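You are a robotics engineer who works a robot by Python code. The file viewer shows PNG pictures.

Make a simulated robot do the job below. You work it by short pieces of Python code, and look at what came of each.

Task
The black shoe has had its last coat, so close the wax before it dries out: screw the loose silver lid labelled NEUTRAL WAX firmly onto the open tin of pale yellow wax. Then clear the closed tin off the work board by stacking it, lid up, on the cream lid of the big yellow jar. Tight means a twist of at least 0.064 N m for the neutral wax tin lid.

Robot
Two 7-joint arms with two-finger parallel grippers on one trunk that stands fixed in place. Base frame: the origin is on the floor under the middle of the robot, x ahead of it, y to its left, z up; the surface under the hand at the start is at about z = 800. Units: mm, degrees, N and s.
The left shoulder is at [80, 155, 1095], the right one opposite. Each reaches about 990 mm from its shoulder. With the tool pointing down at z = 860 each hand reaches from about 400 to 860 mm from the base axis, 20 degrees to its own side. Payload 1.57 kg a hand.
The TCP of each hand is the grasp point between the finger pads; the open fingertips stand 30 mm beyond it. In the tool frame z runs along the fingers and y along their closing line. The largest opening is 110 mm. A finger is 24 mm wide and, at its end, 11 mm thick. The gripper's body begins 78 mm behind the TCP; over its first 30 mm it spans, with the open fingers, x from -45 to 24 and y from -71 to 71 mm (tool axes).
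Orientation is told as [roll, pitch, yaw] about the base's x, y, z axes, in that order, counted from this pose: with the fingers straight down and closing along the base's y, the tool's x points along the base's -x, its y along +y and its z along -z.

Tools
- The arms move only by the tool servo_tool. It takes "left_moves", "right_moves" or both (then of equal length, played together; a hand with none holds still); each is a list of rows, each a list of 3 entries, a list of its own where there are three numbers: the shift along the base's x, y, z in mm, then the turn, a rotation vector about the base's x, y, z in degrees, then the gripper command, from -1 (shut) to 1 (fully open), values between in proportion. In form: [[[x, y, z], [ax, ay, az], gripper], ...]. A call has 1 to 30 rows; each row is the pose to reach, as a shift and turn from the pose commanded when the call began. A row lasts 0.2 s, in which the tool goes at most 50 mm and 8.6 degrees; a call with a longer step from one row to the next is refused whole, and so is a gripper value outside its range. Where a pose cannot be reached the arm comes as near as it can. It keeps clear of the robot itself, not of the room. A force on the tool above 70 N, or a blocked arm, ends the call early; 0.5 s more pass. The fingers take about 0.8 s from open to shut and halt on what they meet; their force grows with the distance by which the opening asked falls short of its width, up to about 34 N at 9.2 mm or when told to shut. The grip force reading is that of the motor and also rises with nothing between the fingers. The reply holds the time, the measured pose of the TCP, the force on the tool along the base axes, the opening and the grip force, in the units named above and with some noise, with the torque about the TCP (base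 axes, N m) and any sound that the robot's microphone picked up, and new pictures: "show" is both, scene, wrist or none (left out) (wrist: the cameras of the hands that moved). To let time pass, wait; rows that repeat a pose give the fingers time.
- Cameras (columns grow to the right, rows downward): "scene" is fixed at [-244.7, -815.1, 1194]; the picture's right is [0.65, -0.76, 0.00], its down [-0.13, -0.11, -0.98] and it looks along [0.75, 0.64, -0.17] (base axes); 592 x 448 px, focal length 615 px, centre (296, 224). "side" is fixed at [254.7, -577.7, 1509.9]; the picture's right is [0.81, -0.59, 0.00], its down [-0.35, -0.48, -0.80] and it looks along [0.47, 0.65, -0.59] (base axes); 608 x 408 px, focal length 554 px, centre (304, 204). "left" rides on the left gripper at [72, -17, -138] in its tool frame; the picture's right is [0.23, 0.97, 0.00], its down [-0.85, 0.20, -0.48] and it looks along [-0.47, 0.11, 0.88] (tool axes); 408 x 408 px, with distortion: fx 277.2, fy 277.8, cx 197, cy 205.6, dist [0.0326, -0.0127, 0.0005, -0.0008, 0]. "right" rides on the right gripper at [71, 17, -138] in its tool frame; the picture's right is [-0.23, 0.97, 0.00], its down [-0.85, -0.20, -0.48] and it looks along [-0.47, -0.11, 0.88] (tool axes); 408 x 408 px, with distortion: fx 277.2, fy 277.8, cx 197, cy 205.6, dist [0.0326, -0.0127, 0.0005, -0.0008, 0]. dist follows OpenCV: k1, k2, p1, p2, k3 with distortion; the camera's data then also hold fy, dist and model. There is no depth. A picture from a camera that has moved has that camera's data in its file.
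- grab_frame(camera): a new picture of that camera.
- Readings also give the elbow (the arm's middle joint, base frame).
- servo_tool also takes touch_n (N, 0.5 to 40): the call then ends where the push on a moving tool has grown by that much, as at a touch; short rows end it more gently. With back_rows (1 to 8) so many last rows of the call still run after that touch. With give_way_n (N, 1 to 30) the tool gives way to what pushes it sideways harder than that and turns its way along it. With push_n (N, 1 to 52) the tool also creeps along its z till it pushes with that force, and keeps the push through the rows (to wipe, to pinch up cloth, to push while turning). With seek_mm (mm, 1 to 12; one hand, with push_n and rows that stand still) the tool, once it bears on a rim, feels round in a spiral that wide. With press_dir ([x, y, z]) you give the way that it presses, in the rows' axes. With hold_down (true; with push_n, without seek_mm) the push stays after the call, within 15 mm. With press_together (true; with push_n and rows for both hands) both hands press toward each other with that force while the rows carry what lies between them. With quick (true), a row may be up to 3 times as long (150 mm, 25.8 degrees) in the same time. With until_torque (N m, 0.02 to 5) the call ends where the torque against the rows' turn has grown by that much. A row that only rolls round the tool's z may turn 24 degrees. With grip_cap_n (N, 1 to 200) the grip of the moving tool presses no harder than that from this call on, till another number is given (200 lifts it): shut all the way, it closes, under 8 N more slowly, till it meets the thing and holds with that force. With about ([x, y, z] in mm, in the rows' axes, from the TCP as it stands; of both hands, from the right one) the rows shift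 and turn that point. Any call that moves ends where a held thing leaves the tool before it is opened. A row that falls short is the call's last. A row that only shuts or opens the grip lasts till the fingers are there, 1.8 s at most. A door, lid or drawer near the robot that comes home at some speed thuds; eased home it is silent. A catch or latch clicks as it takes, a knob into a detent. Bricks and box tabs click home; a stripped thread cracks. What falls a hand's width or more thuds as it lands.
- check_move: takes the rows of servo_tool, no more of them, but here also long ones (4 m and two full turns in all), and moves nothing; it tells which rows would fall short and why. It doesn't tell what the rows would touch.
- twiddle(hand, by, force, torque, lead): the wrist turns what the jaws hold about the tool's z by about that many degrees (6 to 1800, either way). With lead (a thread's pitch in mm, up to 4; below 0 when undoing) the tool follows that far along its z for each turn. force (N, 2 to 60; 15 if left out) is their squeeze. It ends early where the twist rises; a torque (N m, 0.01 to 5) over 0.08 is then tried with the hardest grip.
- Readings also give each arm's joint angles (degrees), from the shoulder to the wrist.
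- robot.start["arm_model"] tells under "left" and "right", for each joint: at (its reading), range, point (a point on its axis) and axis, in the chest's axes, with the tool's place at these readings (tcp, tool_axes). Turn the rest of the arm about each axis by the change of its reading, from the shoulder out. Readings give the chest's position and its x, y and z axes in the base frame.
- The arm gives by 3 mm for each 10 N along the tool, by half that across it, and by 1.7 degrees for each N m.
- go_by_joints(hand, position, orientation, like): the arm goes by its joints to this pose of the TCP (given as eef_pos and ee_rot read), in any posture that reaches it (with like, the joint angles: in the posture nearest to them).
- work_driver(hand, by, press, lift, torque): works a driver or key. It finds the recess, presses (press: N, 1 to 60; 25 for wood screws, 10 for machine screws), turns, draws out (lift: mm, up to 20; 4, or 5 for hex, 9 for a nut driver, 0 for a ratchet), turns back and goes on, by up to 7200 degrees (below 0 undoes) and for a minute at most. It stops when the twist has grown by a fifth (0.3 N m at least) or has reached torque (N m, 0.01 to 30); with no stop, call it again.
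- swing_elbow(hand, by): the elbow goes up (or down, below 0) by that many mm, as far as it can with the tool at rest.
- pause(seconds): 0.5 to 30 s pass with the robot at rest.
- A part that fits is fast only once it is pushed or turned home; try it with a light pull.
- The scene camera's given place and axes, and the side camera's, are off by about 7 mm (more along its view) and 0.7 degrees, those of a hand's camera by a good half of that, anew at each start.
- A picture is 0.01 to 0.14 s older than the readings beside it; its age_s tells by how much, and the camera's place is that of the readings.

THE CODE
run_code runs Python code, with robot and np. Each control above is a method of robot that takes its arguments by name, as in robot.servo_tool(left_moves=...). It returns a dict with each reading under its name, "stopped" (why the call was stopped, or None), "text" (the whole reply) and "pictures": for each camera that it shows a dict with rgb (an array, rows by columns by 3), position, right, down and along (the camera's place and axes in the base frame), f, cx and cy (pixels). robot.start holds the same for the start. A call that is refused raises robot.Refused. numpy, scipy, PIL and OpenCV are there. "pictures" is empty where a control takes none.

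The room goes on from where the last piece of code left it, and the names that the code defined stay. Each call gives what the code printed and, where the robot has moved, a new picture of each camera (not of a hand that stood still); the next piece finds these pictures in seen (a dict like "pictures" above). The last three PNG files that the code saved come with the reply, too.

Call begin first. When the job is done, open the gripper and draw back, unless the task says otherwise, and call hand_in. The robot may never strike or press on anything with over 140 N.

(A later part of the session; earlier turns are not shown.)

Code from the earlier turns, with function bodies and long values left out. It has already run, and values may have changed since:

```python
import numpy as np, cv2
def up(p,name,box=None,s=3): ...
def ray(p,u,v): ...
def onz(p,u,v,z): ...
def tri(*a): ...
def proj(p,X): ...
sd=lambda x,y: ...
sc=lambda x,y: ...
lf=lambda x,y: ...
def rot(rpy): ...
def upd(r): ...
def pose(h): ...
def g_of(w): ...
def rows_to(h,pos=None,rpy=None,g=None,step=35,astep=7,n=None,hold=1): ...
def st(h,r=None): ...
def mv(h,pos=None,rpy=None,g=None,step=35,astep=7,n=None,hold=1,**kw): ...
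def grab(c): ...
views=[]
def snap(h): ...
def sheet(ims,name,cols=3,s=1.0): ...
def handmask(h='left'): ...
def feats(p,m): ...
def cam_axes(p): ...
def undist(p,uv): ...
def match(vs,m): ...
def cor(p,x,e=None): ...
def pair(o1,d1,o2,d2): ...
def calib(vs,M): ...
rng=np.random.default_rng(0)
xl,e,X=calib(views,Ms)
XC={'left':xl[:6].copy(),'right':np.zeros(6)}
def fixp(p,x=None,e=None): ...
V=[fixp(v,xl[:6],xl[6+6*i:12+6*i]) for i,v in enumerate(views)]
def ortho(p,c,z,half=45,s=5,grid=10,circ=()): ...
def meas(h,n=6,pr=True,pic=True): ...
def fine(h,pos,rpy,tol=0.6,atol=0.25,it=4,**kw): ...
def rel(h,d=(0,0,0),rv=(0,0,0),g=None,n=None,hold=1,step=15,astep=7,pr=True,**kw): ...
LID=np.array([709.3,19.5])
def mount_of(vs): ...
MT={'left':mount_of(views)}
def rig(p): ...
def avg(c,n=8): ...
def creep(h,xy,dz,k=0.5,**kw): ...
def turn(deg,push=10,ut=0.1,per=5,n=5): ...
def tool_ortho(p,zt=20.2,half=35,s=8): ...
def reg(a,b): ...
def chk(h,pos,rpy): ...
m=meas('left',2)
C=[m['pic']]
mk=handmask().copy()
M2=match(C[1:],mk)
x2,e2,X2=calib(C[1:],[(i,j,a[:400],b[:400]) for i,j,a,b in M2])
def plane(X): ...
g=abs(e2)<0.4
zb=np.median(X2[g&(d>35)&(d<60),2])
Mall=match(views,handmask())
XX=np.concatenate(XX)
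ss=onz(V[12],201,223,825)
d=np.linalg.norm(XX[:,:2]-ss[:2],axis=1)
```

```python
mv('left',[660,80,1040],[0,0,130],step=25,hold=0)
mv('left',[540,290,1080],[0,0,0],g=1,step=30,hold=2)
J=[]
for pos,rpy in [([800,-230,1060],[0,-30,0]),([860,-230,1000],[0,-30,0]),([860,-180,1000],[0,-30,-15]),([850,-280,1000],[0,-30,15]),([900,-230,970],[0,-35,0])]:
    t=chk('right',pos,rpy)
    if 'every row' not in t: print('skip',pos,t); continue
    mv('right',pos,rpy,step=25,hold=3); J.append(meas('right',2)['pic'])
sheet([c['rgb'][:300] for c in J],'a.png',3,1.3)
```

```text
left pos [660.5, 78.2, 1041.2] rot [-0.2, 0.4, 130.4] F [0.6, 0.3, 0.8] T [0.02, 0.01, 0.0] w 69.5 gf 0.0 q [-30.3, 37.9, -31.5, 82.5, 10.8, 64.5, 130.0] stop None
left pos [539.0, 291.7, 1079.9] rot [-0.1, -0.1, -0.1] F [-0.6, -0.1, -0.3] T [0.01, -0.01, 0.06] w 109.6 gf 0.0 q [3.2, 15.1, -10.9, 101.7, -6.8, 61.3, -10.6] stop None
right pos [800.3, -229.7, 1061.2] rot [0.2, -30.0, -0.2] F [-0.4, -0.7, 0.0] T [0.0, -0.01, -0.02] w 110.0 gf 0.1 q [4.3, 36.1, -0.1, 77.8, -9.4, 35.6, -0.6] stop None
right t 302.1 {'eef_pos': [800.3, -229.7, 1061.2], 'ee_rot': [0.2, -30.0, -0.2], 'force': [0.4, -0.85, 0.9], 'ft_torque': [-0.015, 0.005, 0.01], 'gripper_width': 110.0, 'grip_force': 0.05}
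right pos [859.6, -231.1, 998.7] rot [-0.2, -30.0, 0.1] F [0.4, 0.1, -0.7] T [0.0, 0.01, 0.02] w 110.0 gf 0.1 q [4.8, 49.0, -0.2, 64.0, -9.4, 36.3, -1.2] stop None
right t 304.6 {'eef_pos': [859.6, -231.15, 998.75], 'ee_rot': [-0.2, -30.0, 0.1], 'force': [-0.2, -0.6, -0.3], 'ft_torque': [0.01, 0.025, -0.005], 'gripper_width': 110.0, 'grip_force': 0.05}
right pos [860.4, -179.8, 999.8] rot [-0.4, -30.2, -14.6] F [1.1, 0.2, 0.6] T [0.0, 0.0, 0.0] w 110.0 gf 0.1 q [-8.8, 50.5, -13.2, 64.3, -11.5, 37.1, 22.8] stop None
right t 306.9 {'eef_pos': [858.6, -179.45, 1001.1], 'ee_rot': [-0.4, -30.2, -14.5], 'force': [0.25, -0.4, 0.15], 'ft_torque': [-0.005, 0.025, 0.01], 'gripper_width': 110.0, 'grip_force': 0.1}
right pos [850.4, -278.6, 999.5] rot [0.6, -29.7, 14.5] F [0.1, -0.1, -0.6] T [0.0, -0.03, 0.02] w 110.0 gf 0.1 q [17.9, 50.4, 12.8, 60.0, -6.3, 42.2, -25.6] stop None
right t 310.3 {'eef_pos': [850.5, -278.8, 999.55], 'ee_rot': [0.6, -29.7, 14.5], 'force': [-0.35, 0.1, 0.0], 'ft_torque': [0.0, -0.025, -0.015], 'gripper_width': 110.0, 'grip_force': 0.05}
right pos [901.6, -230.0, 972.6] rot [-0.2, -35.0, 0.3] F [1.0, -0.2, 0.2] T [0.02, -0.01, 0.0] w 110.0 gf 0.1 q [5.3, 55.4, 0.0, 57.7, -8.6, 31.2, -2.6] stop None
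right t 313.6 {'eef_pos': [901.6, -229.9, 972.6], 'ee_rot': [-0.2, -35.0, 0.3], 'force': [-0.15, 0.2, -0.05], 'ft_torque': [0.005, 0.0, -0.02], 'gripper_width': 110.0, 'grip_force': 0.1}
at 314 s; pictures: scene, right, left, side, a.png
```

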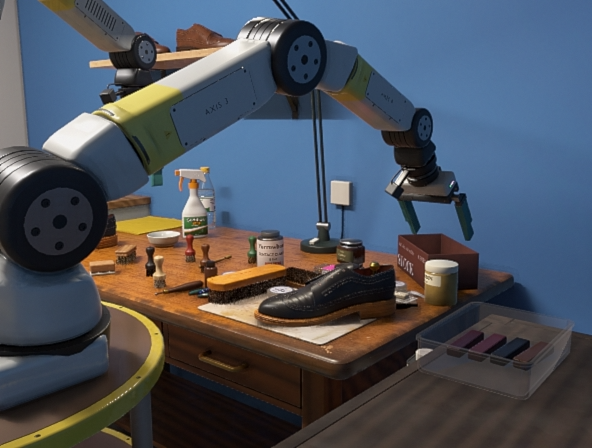

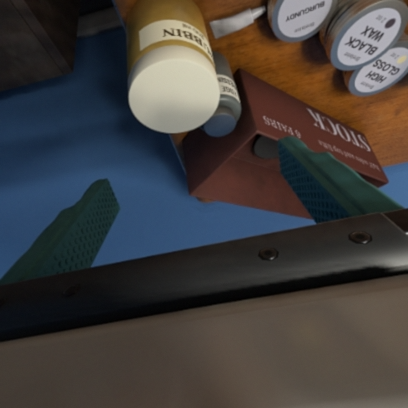

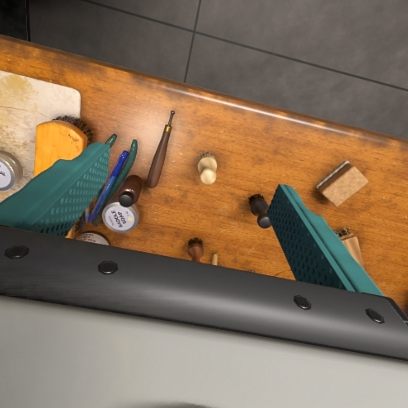

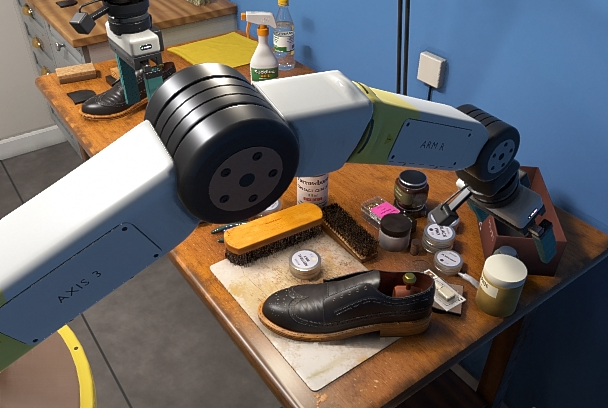

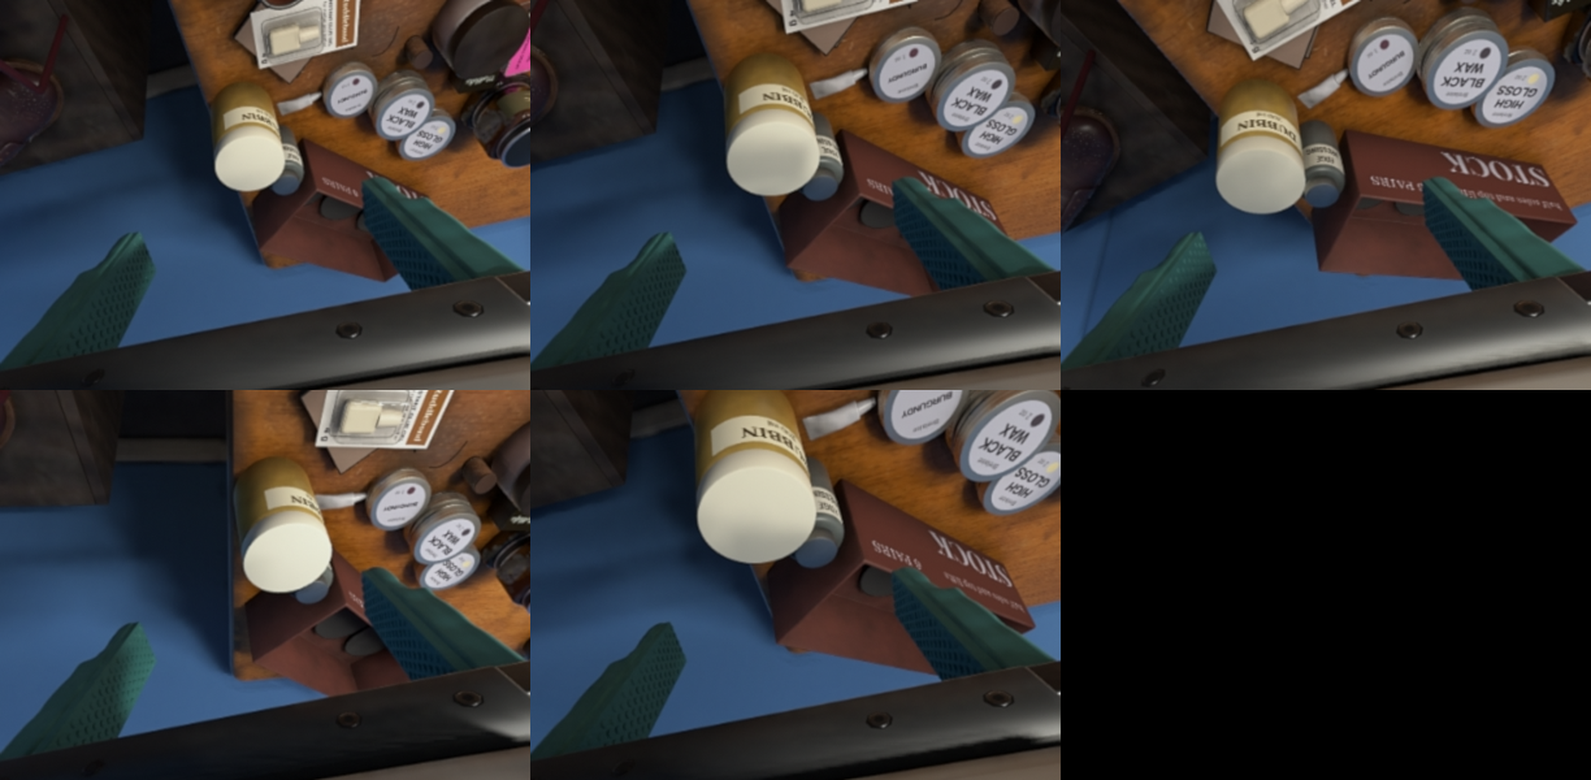

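```python
K=[]
mv('right',[800,-150,1020],[0,-25,0],step=25,hold=0)
for pos,rpy in [([700,-20,980],[0,0,0]),([680,10,945],[0,0,70]),([680,10,945],[0,0,0]),([680,10,945],[0,0,-70]),([630,20,945],[0,0,-20]),([660,21,945],[0,-15,0]),([675,21,920],[0,-30,0])]:
    t=chk('right',pos,rpy)
    if 'every row' not in t: print('skip',pos,t); continue
    mv('right',pos,rpy,step=25,hold=3); K.append(meas('right',2,pr=False)['pic'])
sheet([c['rgb'][:300] for c in K],'a.png',4,1.0)
mr=np.zeros((408,408),np.uint8)
cv2.fillPoly(mr,[np.array([[0,0],[408,0],[408,180],[330,145],[285,128],[270,140],[272,175],[305,215],[100,255],[125,210],[115,172],[92,172],[45,215],[0,265]])],255)
vs=K+J
MT['right']=mount_of(vs); print(MT['right'][0])
Mr=match(vs,mr); print([(i,j,len(a)) for i,j,a,b in Mr])
Ms=[]
for i,j,a,b in Mr:
    k=rng.permutation(len(a))[:80]; Ms.append((i,j,a[k],b[k]))
xr,e,X=calib(vs,Ms); print(xr[6:].reshape(-1,6).round(2))
k=abs(e)<0.6
h,b=np.histogram(X[k,2],bins=np.arange(790,900,1)); print([(int(y),int(x)) for x,y in zip(h,b) if x>10])
```

```text
right pos [799.2, -152.7, 1016.5] rot [0.1, -25.0, -0.4] F [0.8, 0.4, -0.1] T [-0.01, 0.02, 0.0] w 110.0 gf 0.2 q [-5.2, 41.2, -4.9, 76.6, -9.9, 37.6, 7.1] stop None
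right pos [699.5, -17.0, 982.2] rot [-0.1, -0.3, 0.1] F [-0.9, 0.1, -0.2] T [0.02, -0.02, 0.04] w 110.0 gf 0.1 q [-16.5, 46.3, -3.7, 72.6, -7.2, 63.0, 17.1] stop None
right pos [682.0, 9.4, 944.9] rot [0.4, 0.2, 70.2] F [0.0, 0.2, 0.5] T [-0.03, 0.02, -0.02] w 110.0 gf 0.0 q [-9.4, 48.4, 12.0, 77.1, -20.4, 60.0, -41.4] stop None
right pos [678.6, 9.3, 944.2] rot [-0.2, 0.0, 0.0] F [0.5, -0.3, -0.1] T [-0.01, -0.01, -0.02] w 110.0 gf 0.0 q [-19.5, 47.4, -4.7, 78.1, -6.8, 57.3, 20.1] stop None
right pos [679.3, 10.5, 945.4] rot [-0.2, -0.1, -70.1] F [-1.3, 0.5, 0.4] T [-0.01, 0.01, 0.0] w 110.0 gf 0.0 q [-29.1, 49.3, -21.2, 77.5, 8.1, 57.9, 80.1] stop None
right pos [633.5, 19.9, 944.8] rot [0.0, 0.0, -20.0] F [0.2, 0.1, -0.1] T [0.01, 0.01, 0.01] w 110.0 gf 0.0 q [-25.0, 42.5, -9.4, 88.8, -3.0, 51.9, 39.8] stop None
right pos [657.8, 21.2, 945.2] rot [0.0, -14.9, -0.1] F [-0.3, 0.3, -0.3] T [-0.04, 0.0, 0.01] w 110.0 gf 0.0 q [-27.1, 39.1, -9.9, 97.5, -13.6, 33.4, 29.6] stop None
right pos [672.6, 21.3, 919.7] rot [-0.1, -29.9, 0.3] F [-0.5, -0.6, -0.2] T [-0.01, 0.0, 0.0] w 110.0 gf 0.0 q [-39.7, 42.0, -25.0, 107.6, -20.1, 8.6, 40.8] stop None
[  71.58660149   17.00141463 -140.30828011]
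[(0, 1, 176), (0, 2, 361), (0, 3, 189), (0, 4, 170), (0, 5, 223), (0, 6, 136), (0, 7, 21), (0, 8, 20), (0, 9, 21), (0, 10, 26), (0, 11, 44), (1, 2, 183), (1, 3, 142), (1, 4, 173), (1, 5, 150), (1, 6, 85), (1, 7, 20), (1, 8, 15), (1, 9, 15), (1, 10, 17), (1, 11, 35), (2, 3, 246), (2, 4, 259), (2, 5, 255), (2, 6, 173), (2, 7, 28), (2, 8, 23), (2, 9, 18), (2, 10, 30), (2, 11, 42), (3, 4, 175), (3, 5, 162), (3, 6, 105), (3, 7, 21), (3, 8, 21), (3, 9, 10), (3, 10, 23), (3, 11, 17), (4, 5, 257), (4, 6, 103), (4, 7, 17), (4, 8, 15), (4, 9, 14), (4, 10, 26), (4, 11, 33), (5, 6, 262), (5, 7, 28), (5, 8, 21), (5, 9, 28), (5, 10, 27), (5, 11, 41), (6, 7, 19), (6, 8, 19), (6, 9, 26), (6, 10, 22), (6, 11, 44), (7, 8, 168), (7, 9, 104), (7, 10, 109), (7, 11, 94), (8, 9, 156), (8, 10, 118), (8, 11, 179), (9, 10, 56), (9, 11, 136), (10, 11, 72)]
n 2183 med 0.12256266013158289 x [ 1.84  3.22  1.77  0.02 -0.11  0.11] sd [0.43 0.66 1.16 0.1  0.11 0.14]
[[ 0.16  0.18  0.3   0.02 -0.05 -0.  ]
 [-0.24 -0.42 -0.93 -0.11 -0.    0.02]
 [ 0.06  0.03 -0.05  0.01  0.01 -0.02]
 [-0.43  0.14  0.14  0.03  0.08 -0.06]
 [ 0.22  0.34  0.3   0.04 -0.02  0.06]
 [ 0.65  0.07 -0.45 -0.02 -0.05 -0.04]
 [-0.43 -0.34  0.7  -0.01 -0.01  0.04]
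 [ 0.42  0.28 -0.02  0.01 -0.06 -0.  ]
 [ 0.31  0.    0.3   0.03 -0.06  0.03]
 [-0.25  0.   -0.57  0.02  0.09  0.  ]
 [-0.05 -0.03  0.3   0.08 -0.03 -0.06]
 [-0.42 -0.25 -0.01 -0.07  0.01  0.03]]
[(802, 14), (804, 13), (805, 32), (806, 249), (807, 704), (808, 78), (809, 25), (818, 12), (819, 12), (820, 16), (824, 12), (825, 16), (826, 18), (827, 18), (828, 20), (829, 27), (830, 19), (832, 131), (833, 82), (834, 12), (840, 17), (841, 27), (842, 35), (843, 17), (844, 21), (846, 13), (853, 45), (854, 27), (855, 11)]
at 339 s; pictures: scene, right, side, a.png
```

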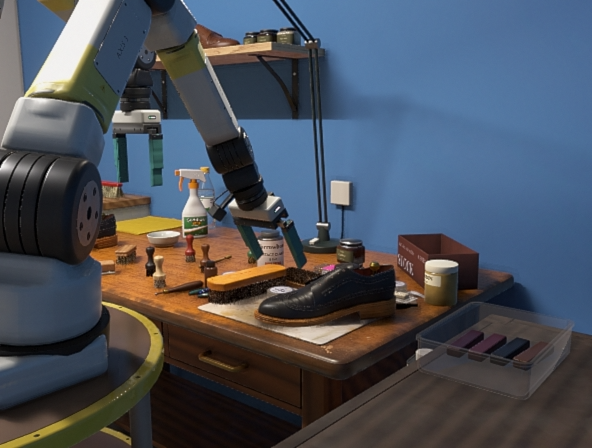

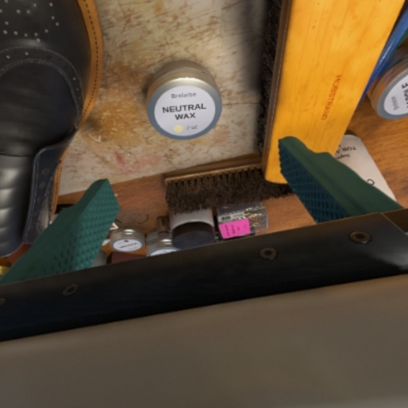

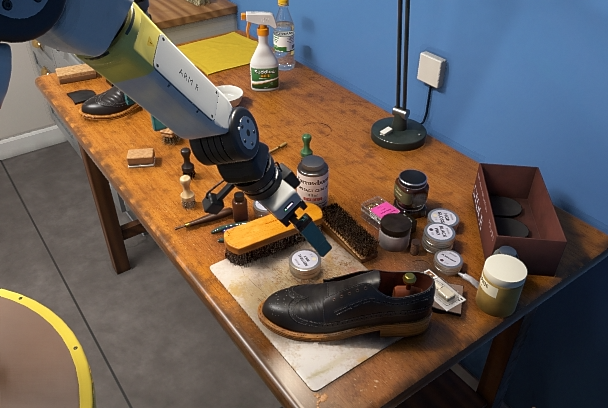

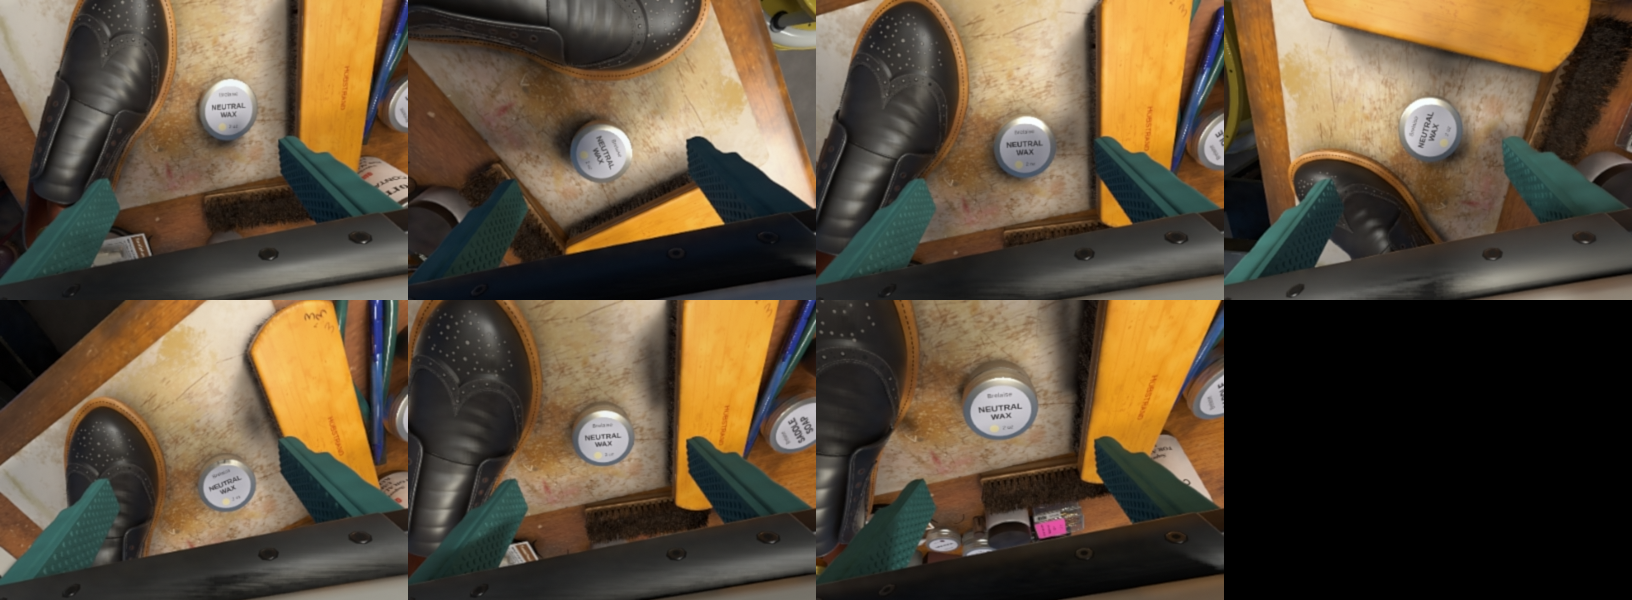

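```python
XC['right']=xr[:6].copy()
VR=[fixp(v,xr[:6],xr[6+6*i:12+6*i]) for i,v in enumerate(vs)]
VJ=VR[len(K):]
sheet([ortho(p,(908,-230),888,60,4,circ=[(908,-230,38)]) for p in VJ],'a.png',3,1.1)
sheet([ortho(VR[i],(689,21),832.7,40,5,circ=[(689,21,23.5)]) for i in (1,2,3,4,5,6)],'b.png',3,1.1)
for rpy in [[0,-30,0],[0,-30,-12],[0,-28,0]]:
    print(rpy,chk('right',[680,21,836],rpy))
```

```text
[0, -30, 0] every row is in reach
[0, -30, -12] every row is in reach
[0, -28, 0] every row is in reach
at 339 s; pictures: scene, side, a.png, b.png
```

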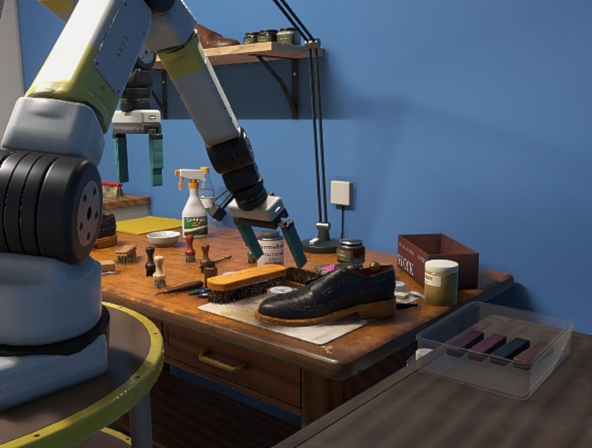

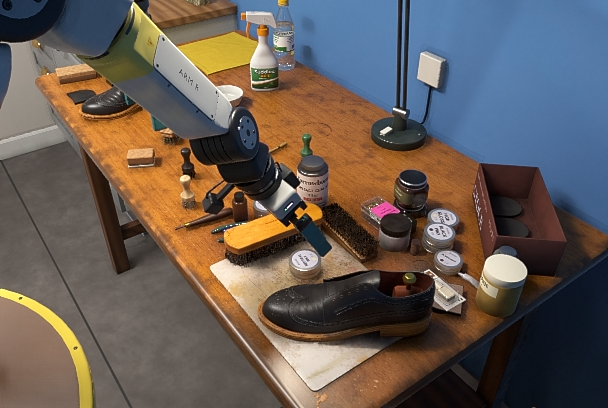

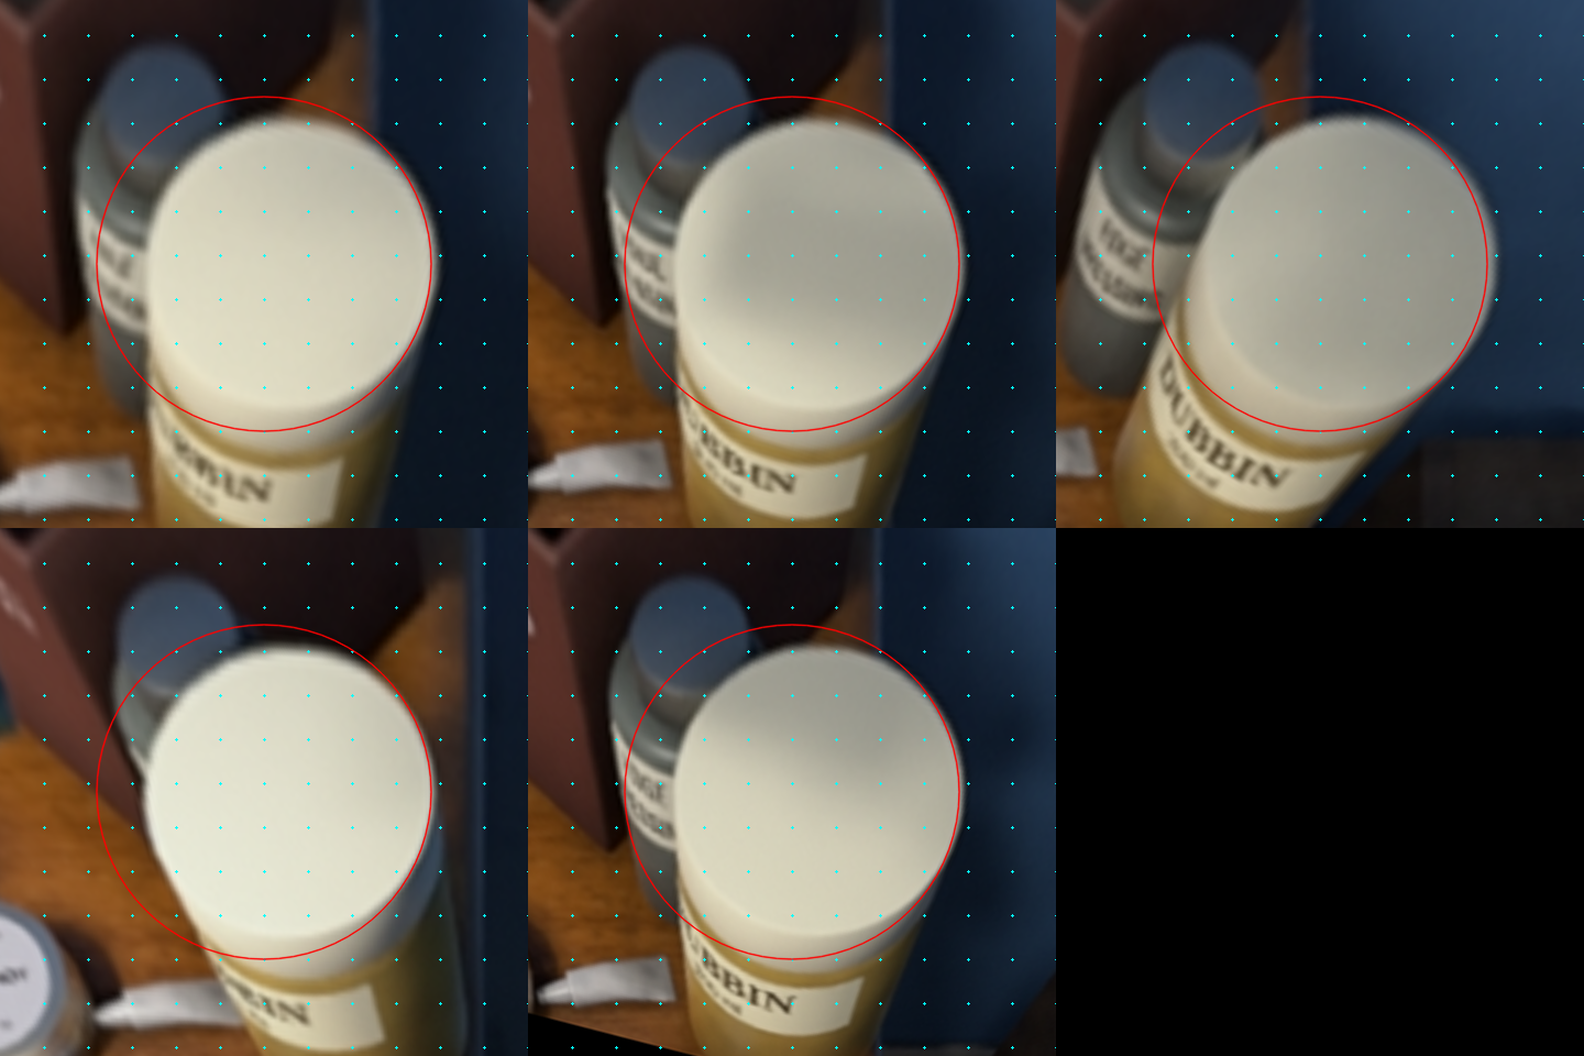

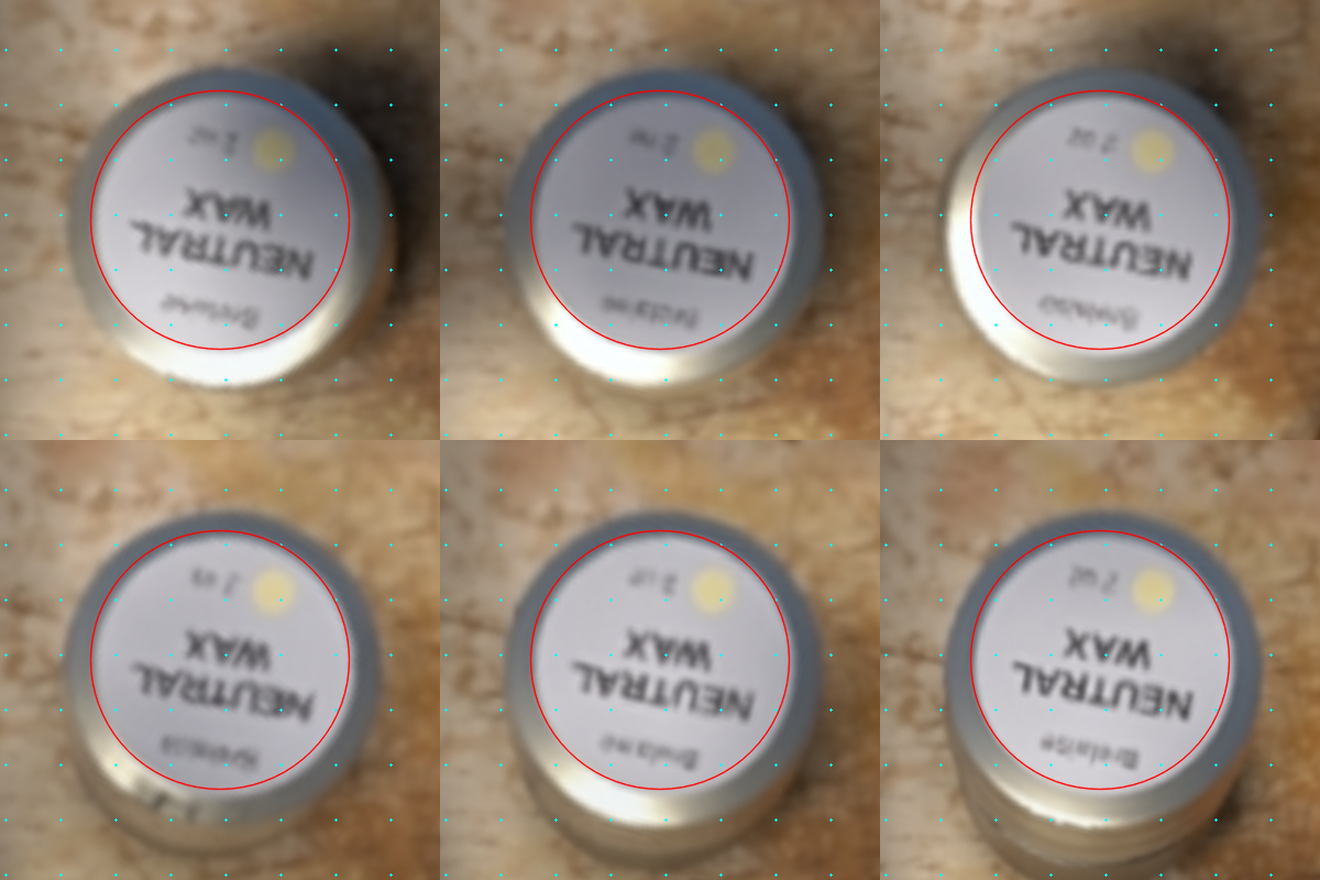

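```python
mv('right',[678.7,20.3,905],[0,-30,0],g=g_of(72),step=8,hold=3)
mv('right',[678.7,20.3,875],[0,-30,0],step=5,hold=3,touch_n=4)
m=meas('right',3); p=rig(m['pic'])
sheet([ortho(p,(688,20.3),832.7,50,5,circ=[(688,20.3,23.5)])],'b.png',1,1.3)
```

```text
right pos [679.8, 20.0, 904.4] rot [0.0, -30.2, 0.2] F [-0.5, -0.1, 0.0] T [0.01, -0.02, -0.01] w 71.7 gf 0.0 q [-38.8, 44.2, -24.8, 106.7, -19.8, 7.0, 40.8] stop None
right pos [679.1, 20.3, 875.0] rot [-0.1, -30.1, -0.3] F [0.3, 0.0, -0.4] T [0.02, -0.02, 0.04] w 71.7 gf 0.1 q [-39.3, 47.9, -25.9, 106.8, -18.8, 3.6, 41.8] stop None
right t 343.8 {'eef_pos': [679.0, 20.27, 875.0], 'ee_rot': [-0.1, -30.1, -0.3], 'force': [0.2, 0.13, 0.2], 'ft_torque': [0.0, 0.0, 0.003], 'gripper_width': 71.7, 'grip_force': 0.1}
at 344 s; pictures: scene, right, side, b.png
```

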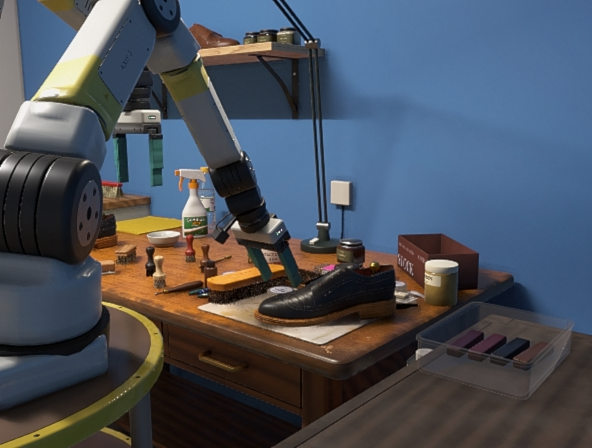

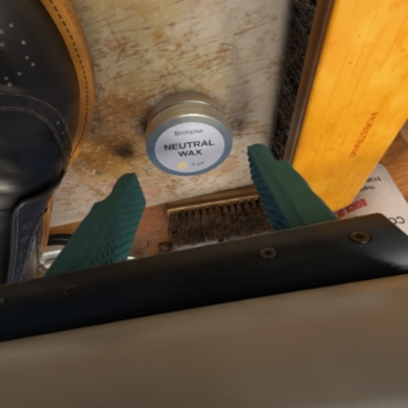

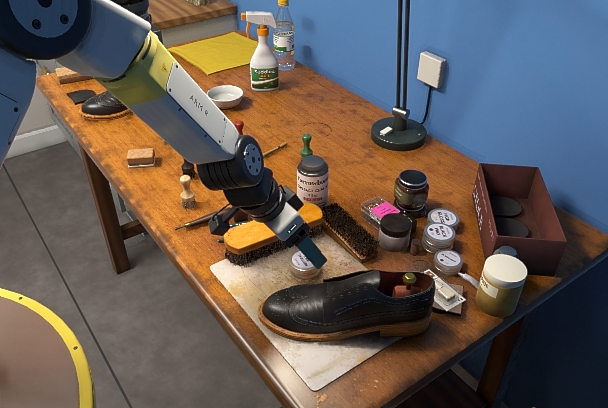

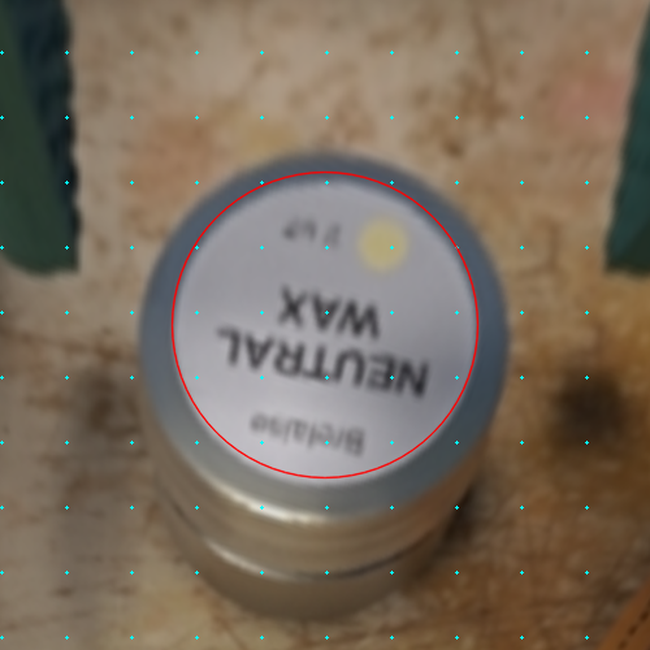

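```python
r=rel('right',(-0.5,0,-20),step=3,hold=2,touch_n=3)
if r['stopped'] is None:
    r=rel('right',(0,0,840.5-pose('right')[0][2]),step=2,hold=2,touch_n=3)
m=meas('right',2); pre=m['pic']
if r['stopped'] is None:
    rel('right',g=-1,n=1,hold=5,grip_cap_n=25)
m=meas('right',3); held0=m['pic']; p=rig(held0)
sheet([ortho(rig(pre),(688,20.3),832.7,50,5,circ=[(688,20.3,23.5)]),ortho(p,(688,20.3),832.7,50,5,circ=[(688,20.3,23.5)])],'b.png',2,1.3)
```

```text
right pos [678.5, 20.2, 854.2] rot [-0.1, -30.1, -0.3] F [0.0, -0.1, 0.5] T [0.01, -0.01, -0.01] w 71.7 gf 0.1 q [-39.3, 50.5, -26.3, 106.7, -18.2, 1.3, 42.2] stop None
right pos [677.3, 20.3, 842.9] rot [-0.1, -30.1, -0.3] F [-0.3, 0.8, -0.6] T [0.02, 0.02, -0.02] w 71.7 gf 0.1 q [-39.3, 52.1, -26.5, 106.5, -17.8, 0.0, 42.4] stop None
right t 348.9 {'eef_pos': [677.25, 20.3, 842.9], 'ee_rot': [-0.1, -30.1, -0.3], 'force': [0.1, 0.2, 0.1], 'ft_torque': [0.0, -0.015, 0.015], 'gripper_width': 71.7, 'grip_force': 0.05}
right pos [677.6, 20.4, 842.4] rot [-0.4, -29.9, -0.1] F [0.0, 0.7, 0.4] T [-0.03, 0.04, 0.0] w 57.7 gf 22.1 q [-39.2, 52.2, -26.4, 106.3, -17.8, 0.4, 42.3] stop None
right t 352.5 {'eef_pos': [677.6, 20.4, 842.4], 'ee_rot': [-0.4, -29.9, -0.1], 'force': [0.03, 0.07, -0.23], 'ft_torque': [0.007, 0.0, -0.03], 'gripper_width': 57.7, 'grip_force': 22.1}
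at 353 s; pictures: scene, right, side, b.png
```

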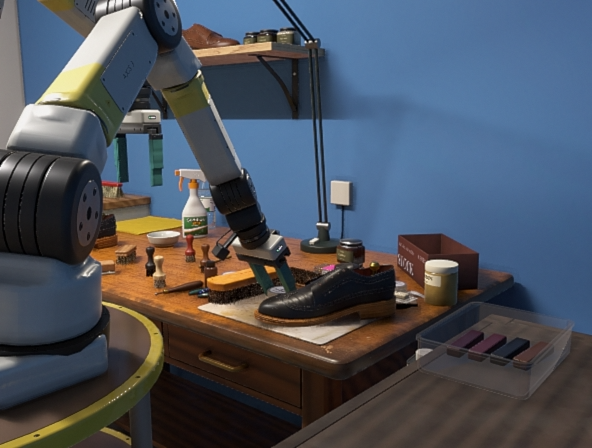

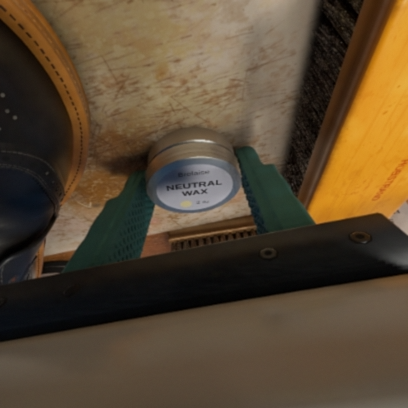

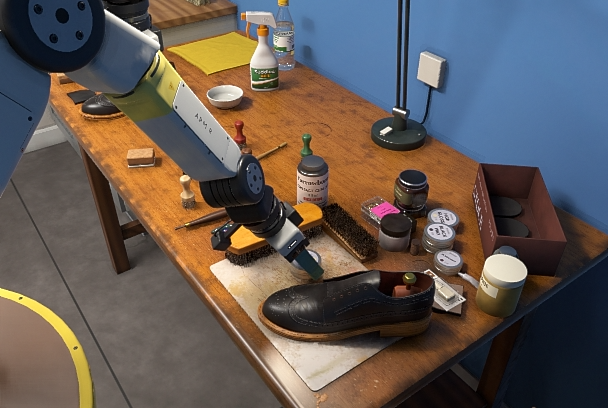

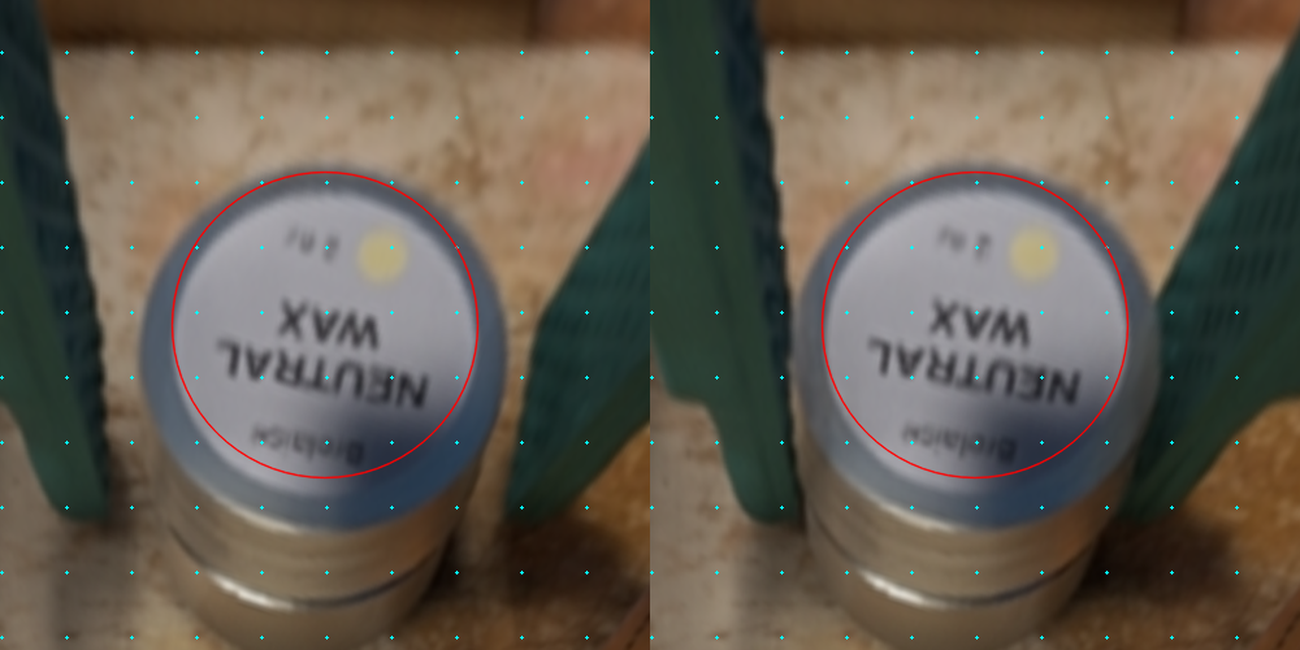

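```python
rel('right',(0,0,20),step=4,hold=2)
m=meas('right',2); h1=m['pic']
mv('right',[680,20,990],[0,-30,0],step=15,hold=1)
print(chk('right',[896.5,-236.3,975],[0,-30,0]))
mv('right',[880,-225,985],[0,-30,0],step=20,hold=2)
mv('right',[896.5,-236.3,965],[0,-30,0],step=8,hold=3)
m=meas('right',3); h2=m['pic']; p=rig(h2)
JAR=np.array([906.5,-236.4])
sheet([held0['rgb'][90:250,110:270],h1['rgb'][90:250,110:270],h2['rgb'][90:250,110:270]],'a.png',3,3)
sheet([ortho(p,JAR,889.6,60,5,circ=[(*JAR,33)])],'b.png',1,1.3)
```

```text
right pos [677.1, 19.7, 862.4] rot [-0.4, -29.9, -0.1] F [-0.1, 0.9, -0.9] T [0.01, 0.02, -0.02] w 57.7 gf 21.5 q [-39.3, 49.6, -26.1, 106.6, -18.1, 2.5, 41.7] stop None
right t 355.0 {'eef_pos': [677.1, 19.65, 862.25], 'ee_rot': [-0.4, -29.9, -0.1], 'force': [0.1, 0.5, -0.7], 'ft_torque': [-0.005, -0.015, 0.0], 'gripper_width': 57.7, 'grip_force': 22.05}
right pos [680.6, 20.7, 990.4] rot [0.5, -29.9, 0.0] F [0.0, -0.1, -0.5] T [0.0, 0.01, -0.01] w 57.7 gf 22.2 q [-37.0, 34.7, -20.8, 104.0, -20.5, 18.8, 37.8] stop None
every row is in reach
right pos [883.1, -224.2, 984.8] rot [-0.1, -30.3, -0.1] F [0.1, -0.1, -0.5] T [-0.04, -0.03, 0.05] w 57.7 gf 22.2 q [5.4, 53.7, 2.3, 57.4, -12.2, 38.2, 0.6] stop None
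right pos [894.3, -236.0, 964.4] rot [-0.1, -30.1, -0.2] F [-0.2, -0.4, -0.6] T [0.0, 0.02, 0.0] w 57.7 gf 21.2 q [6.7, 57.7, 2.9, 52.3, -11.9, 39.3, -1.1] stop None
right t 364.7 {'eef_pos': [894.3, -236.1, 964.43], 'ee_rot': [-0.1, -30.1, -0.2], 'force': [0.5, -0.43, -0.8], 'ft_torque': [0.0, 0.003, 0.01], 'gripper_width': 57.7, 'grip_force': 22.07}
at 365 s; pictures: scene, right, side, a.png, b.png
```

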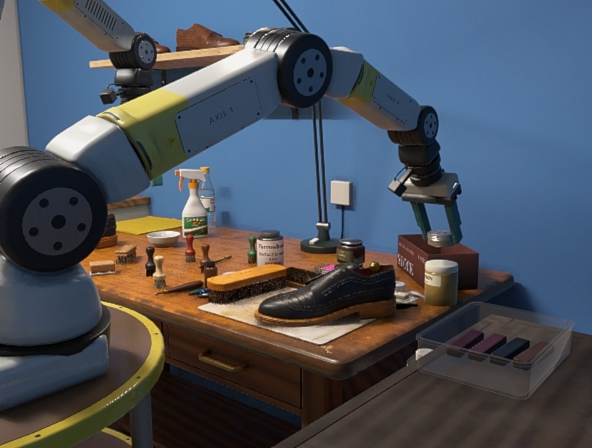

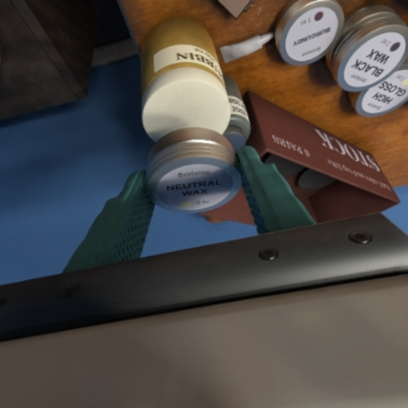

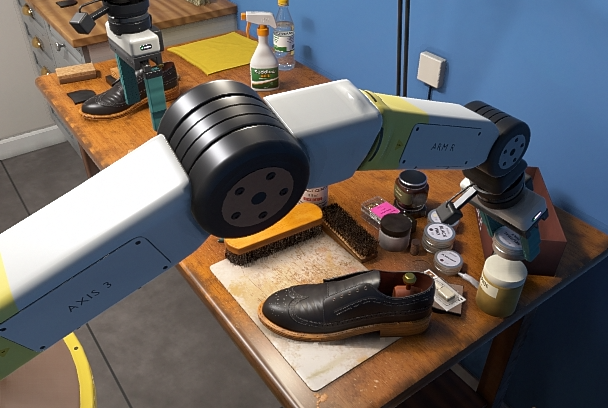

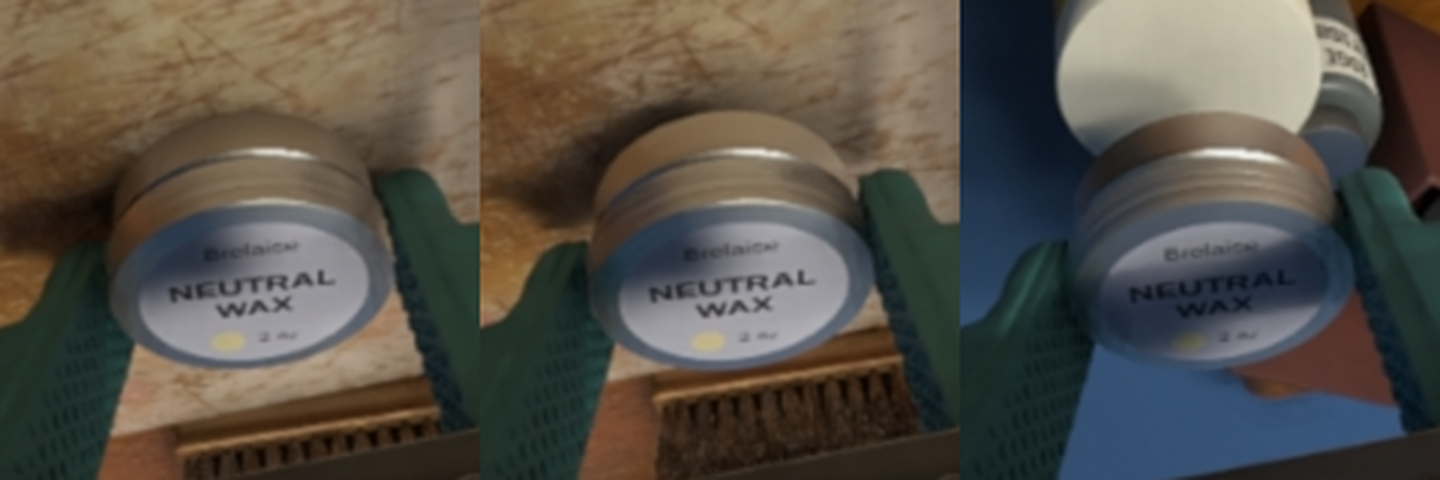

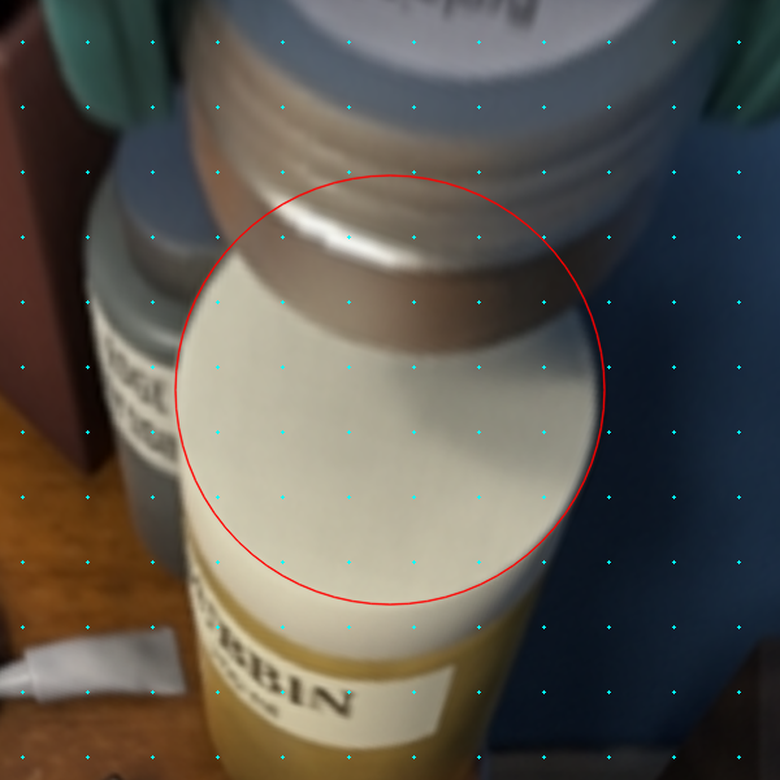

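```python
TG=np.array([896.5,-236.1])
for i in range(3): 
    r=creep('right',TG,-9.5,k=0.6,touch_n=3)
    if r['stopped']: break
m=meas('right',3); p=rig(m['pic']); t=m['eef_pos']
sheet([ortho(p,JAR,889.6,60,5,circ=[(*JAR,33)])],'b.png',1,1.3)
up(avg('scene'),'c.png',(405,215,480,310),9)
up(avg('side'),'a.png',(460,215,550,325),8)
```

```text
right pos [896.5, -236.5, 955.6] rot [-0.1, -30.1, -0.2] F [0.2, -0.6, -0.4] T [0.01, -0.01, 0.01] w 57.7 gf 22.2 q [7.0, 58.6, 2.9, 52.1, -11.9, 38.7, -1.3] stop None
right pos [897.4, -236.1, 945.0] rot [-0.1, -30.1, -0.1] F [-0.2, -0.3, -0.4] T [0.0, 0.02, 0.0] w 57.7 gf 21.7 q [6.9, 58.9, 2.8, 53.0, -11.9, 37.4, -1.1] stop None
right pos [894.7, -236.2, 936.4] rot [-0.1, -30.1, -0.2] F [-0.1, 0.1, -0.1] T [0.01, 0.03, 0.02] w 57.7 gf 21.7 q [7.1, 59.4, 2.7, 53.4, -12.0, 36.5, -1.1] stop None
right t 369.9 {'eef_pos': [894.7, -236.2, 936.6], 'ee_rot': [-0.1, -30.1, -0.2], 'force': [-0.1, -0.37, -0.93], 'ft_torque': [0.013, 0.033, 0.0], 'gripper_width': 57.7, 'grip_force': 21.7}
at 370 s; pictures: scene, right, side, b.png, c.png, a.png
```

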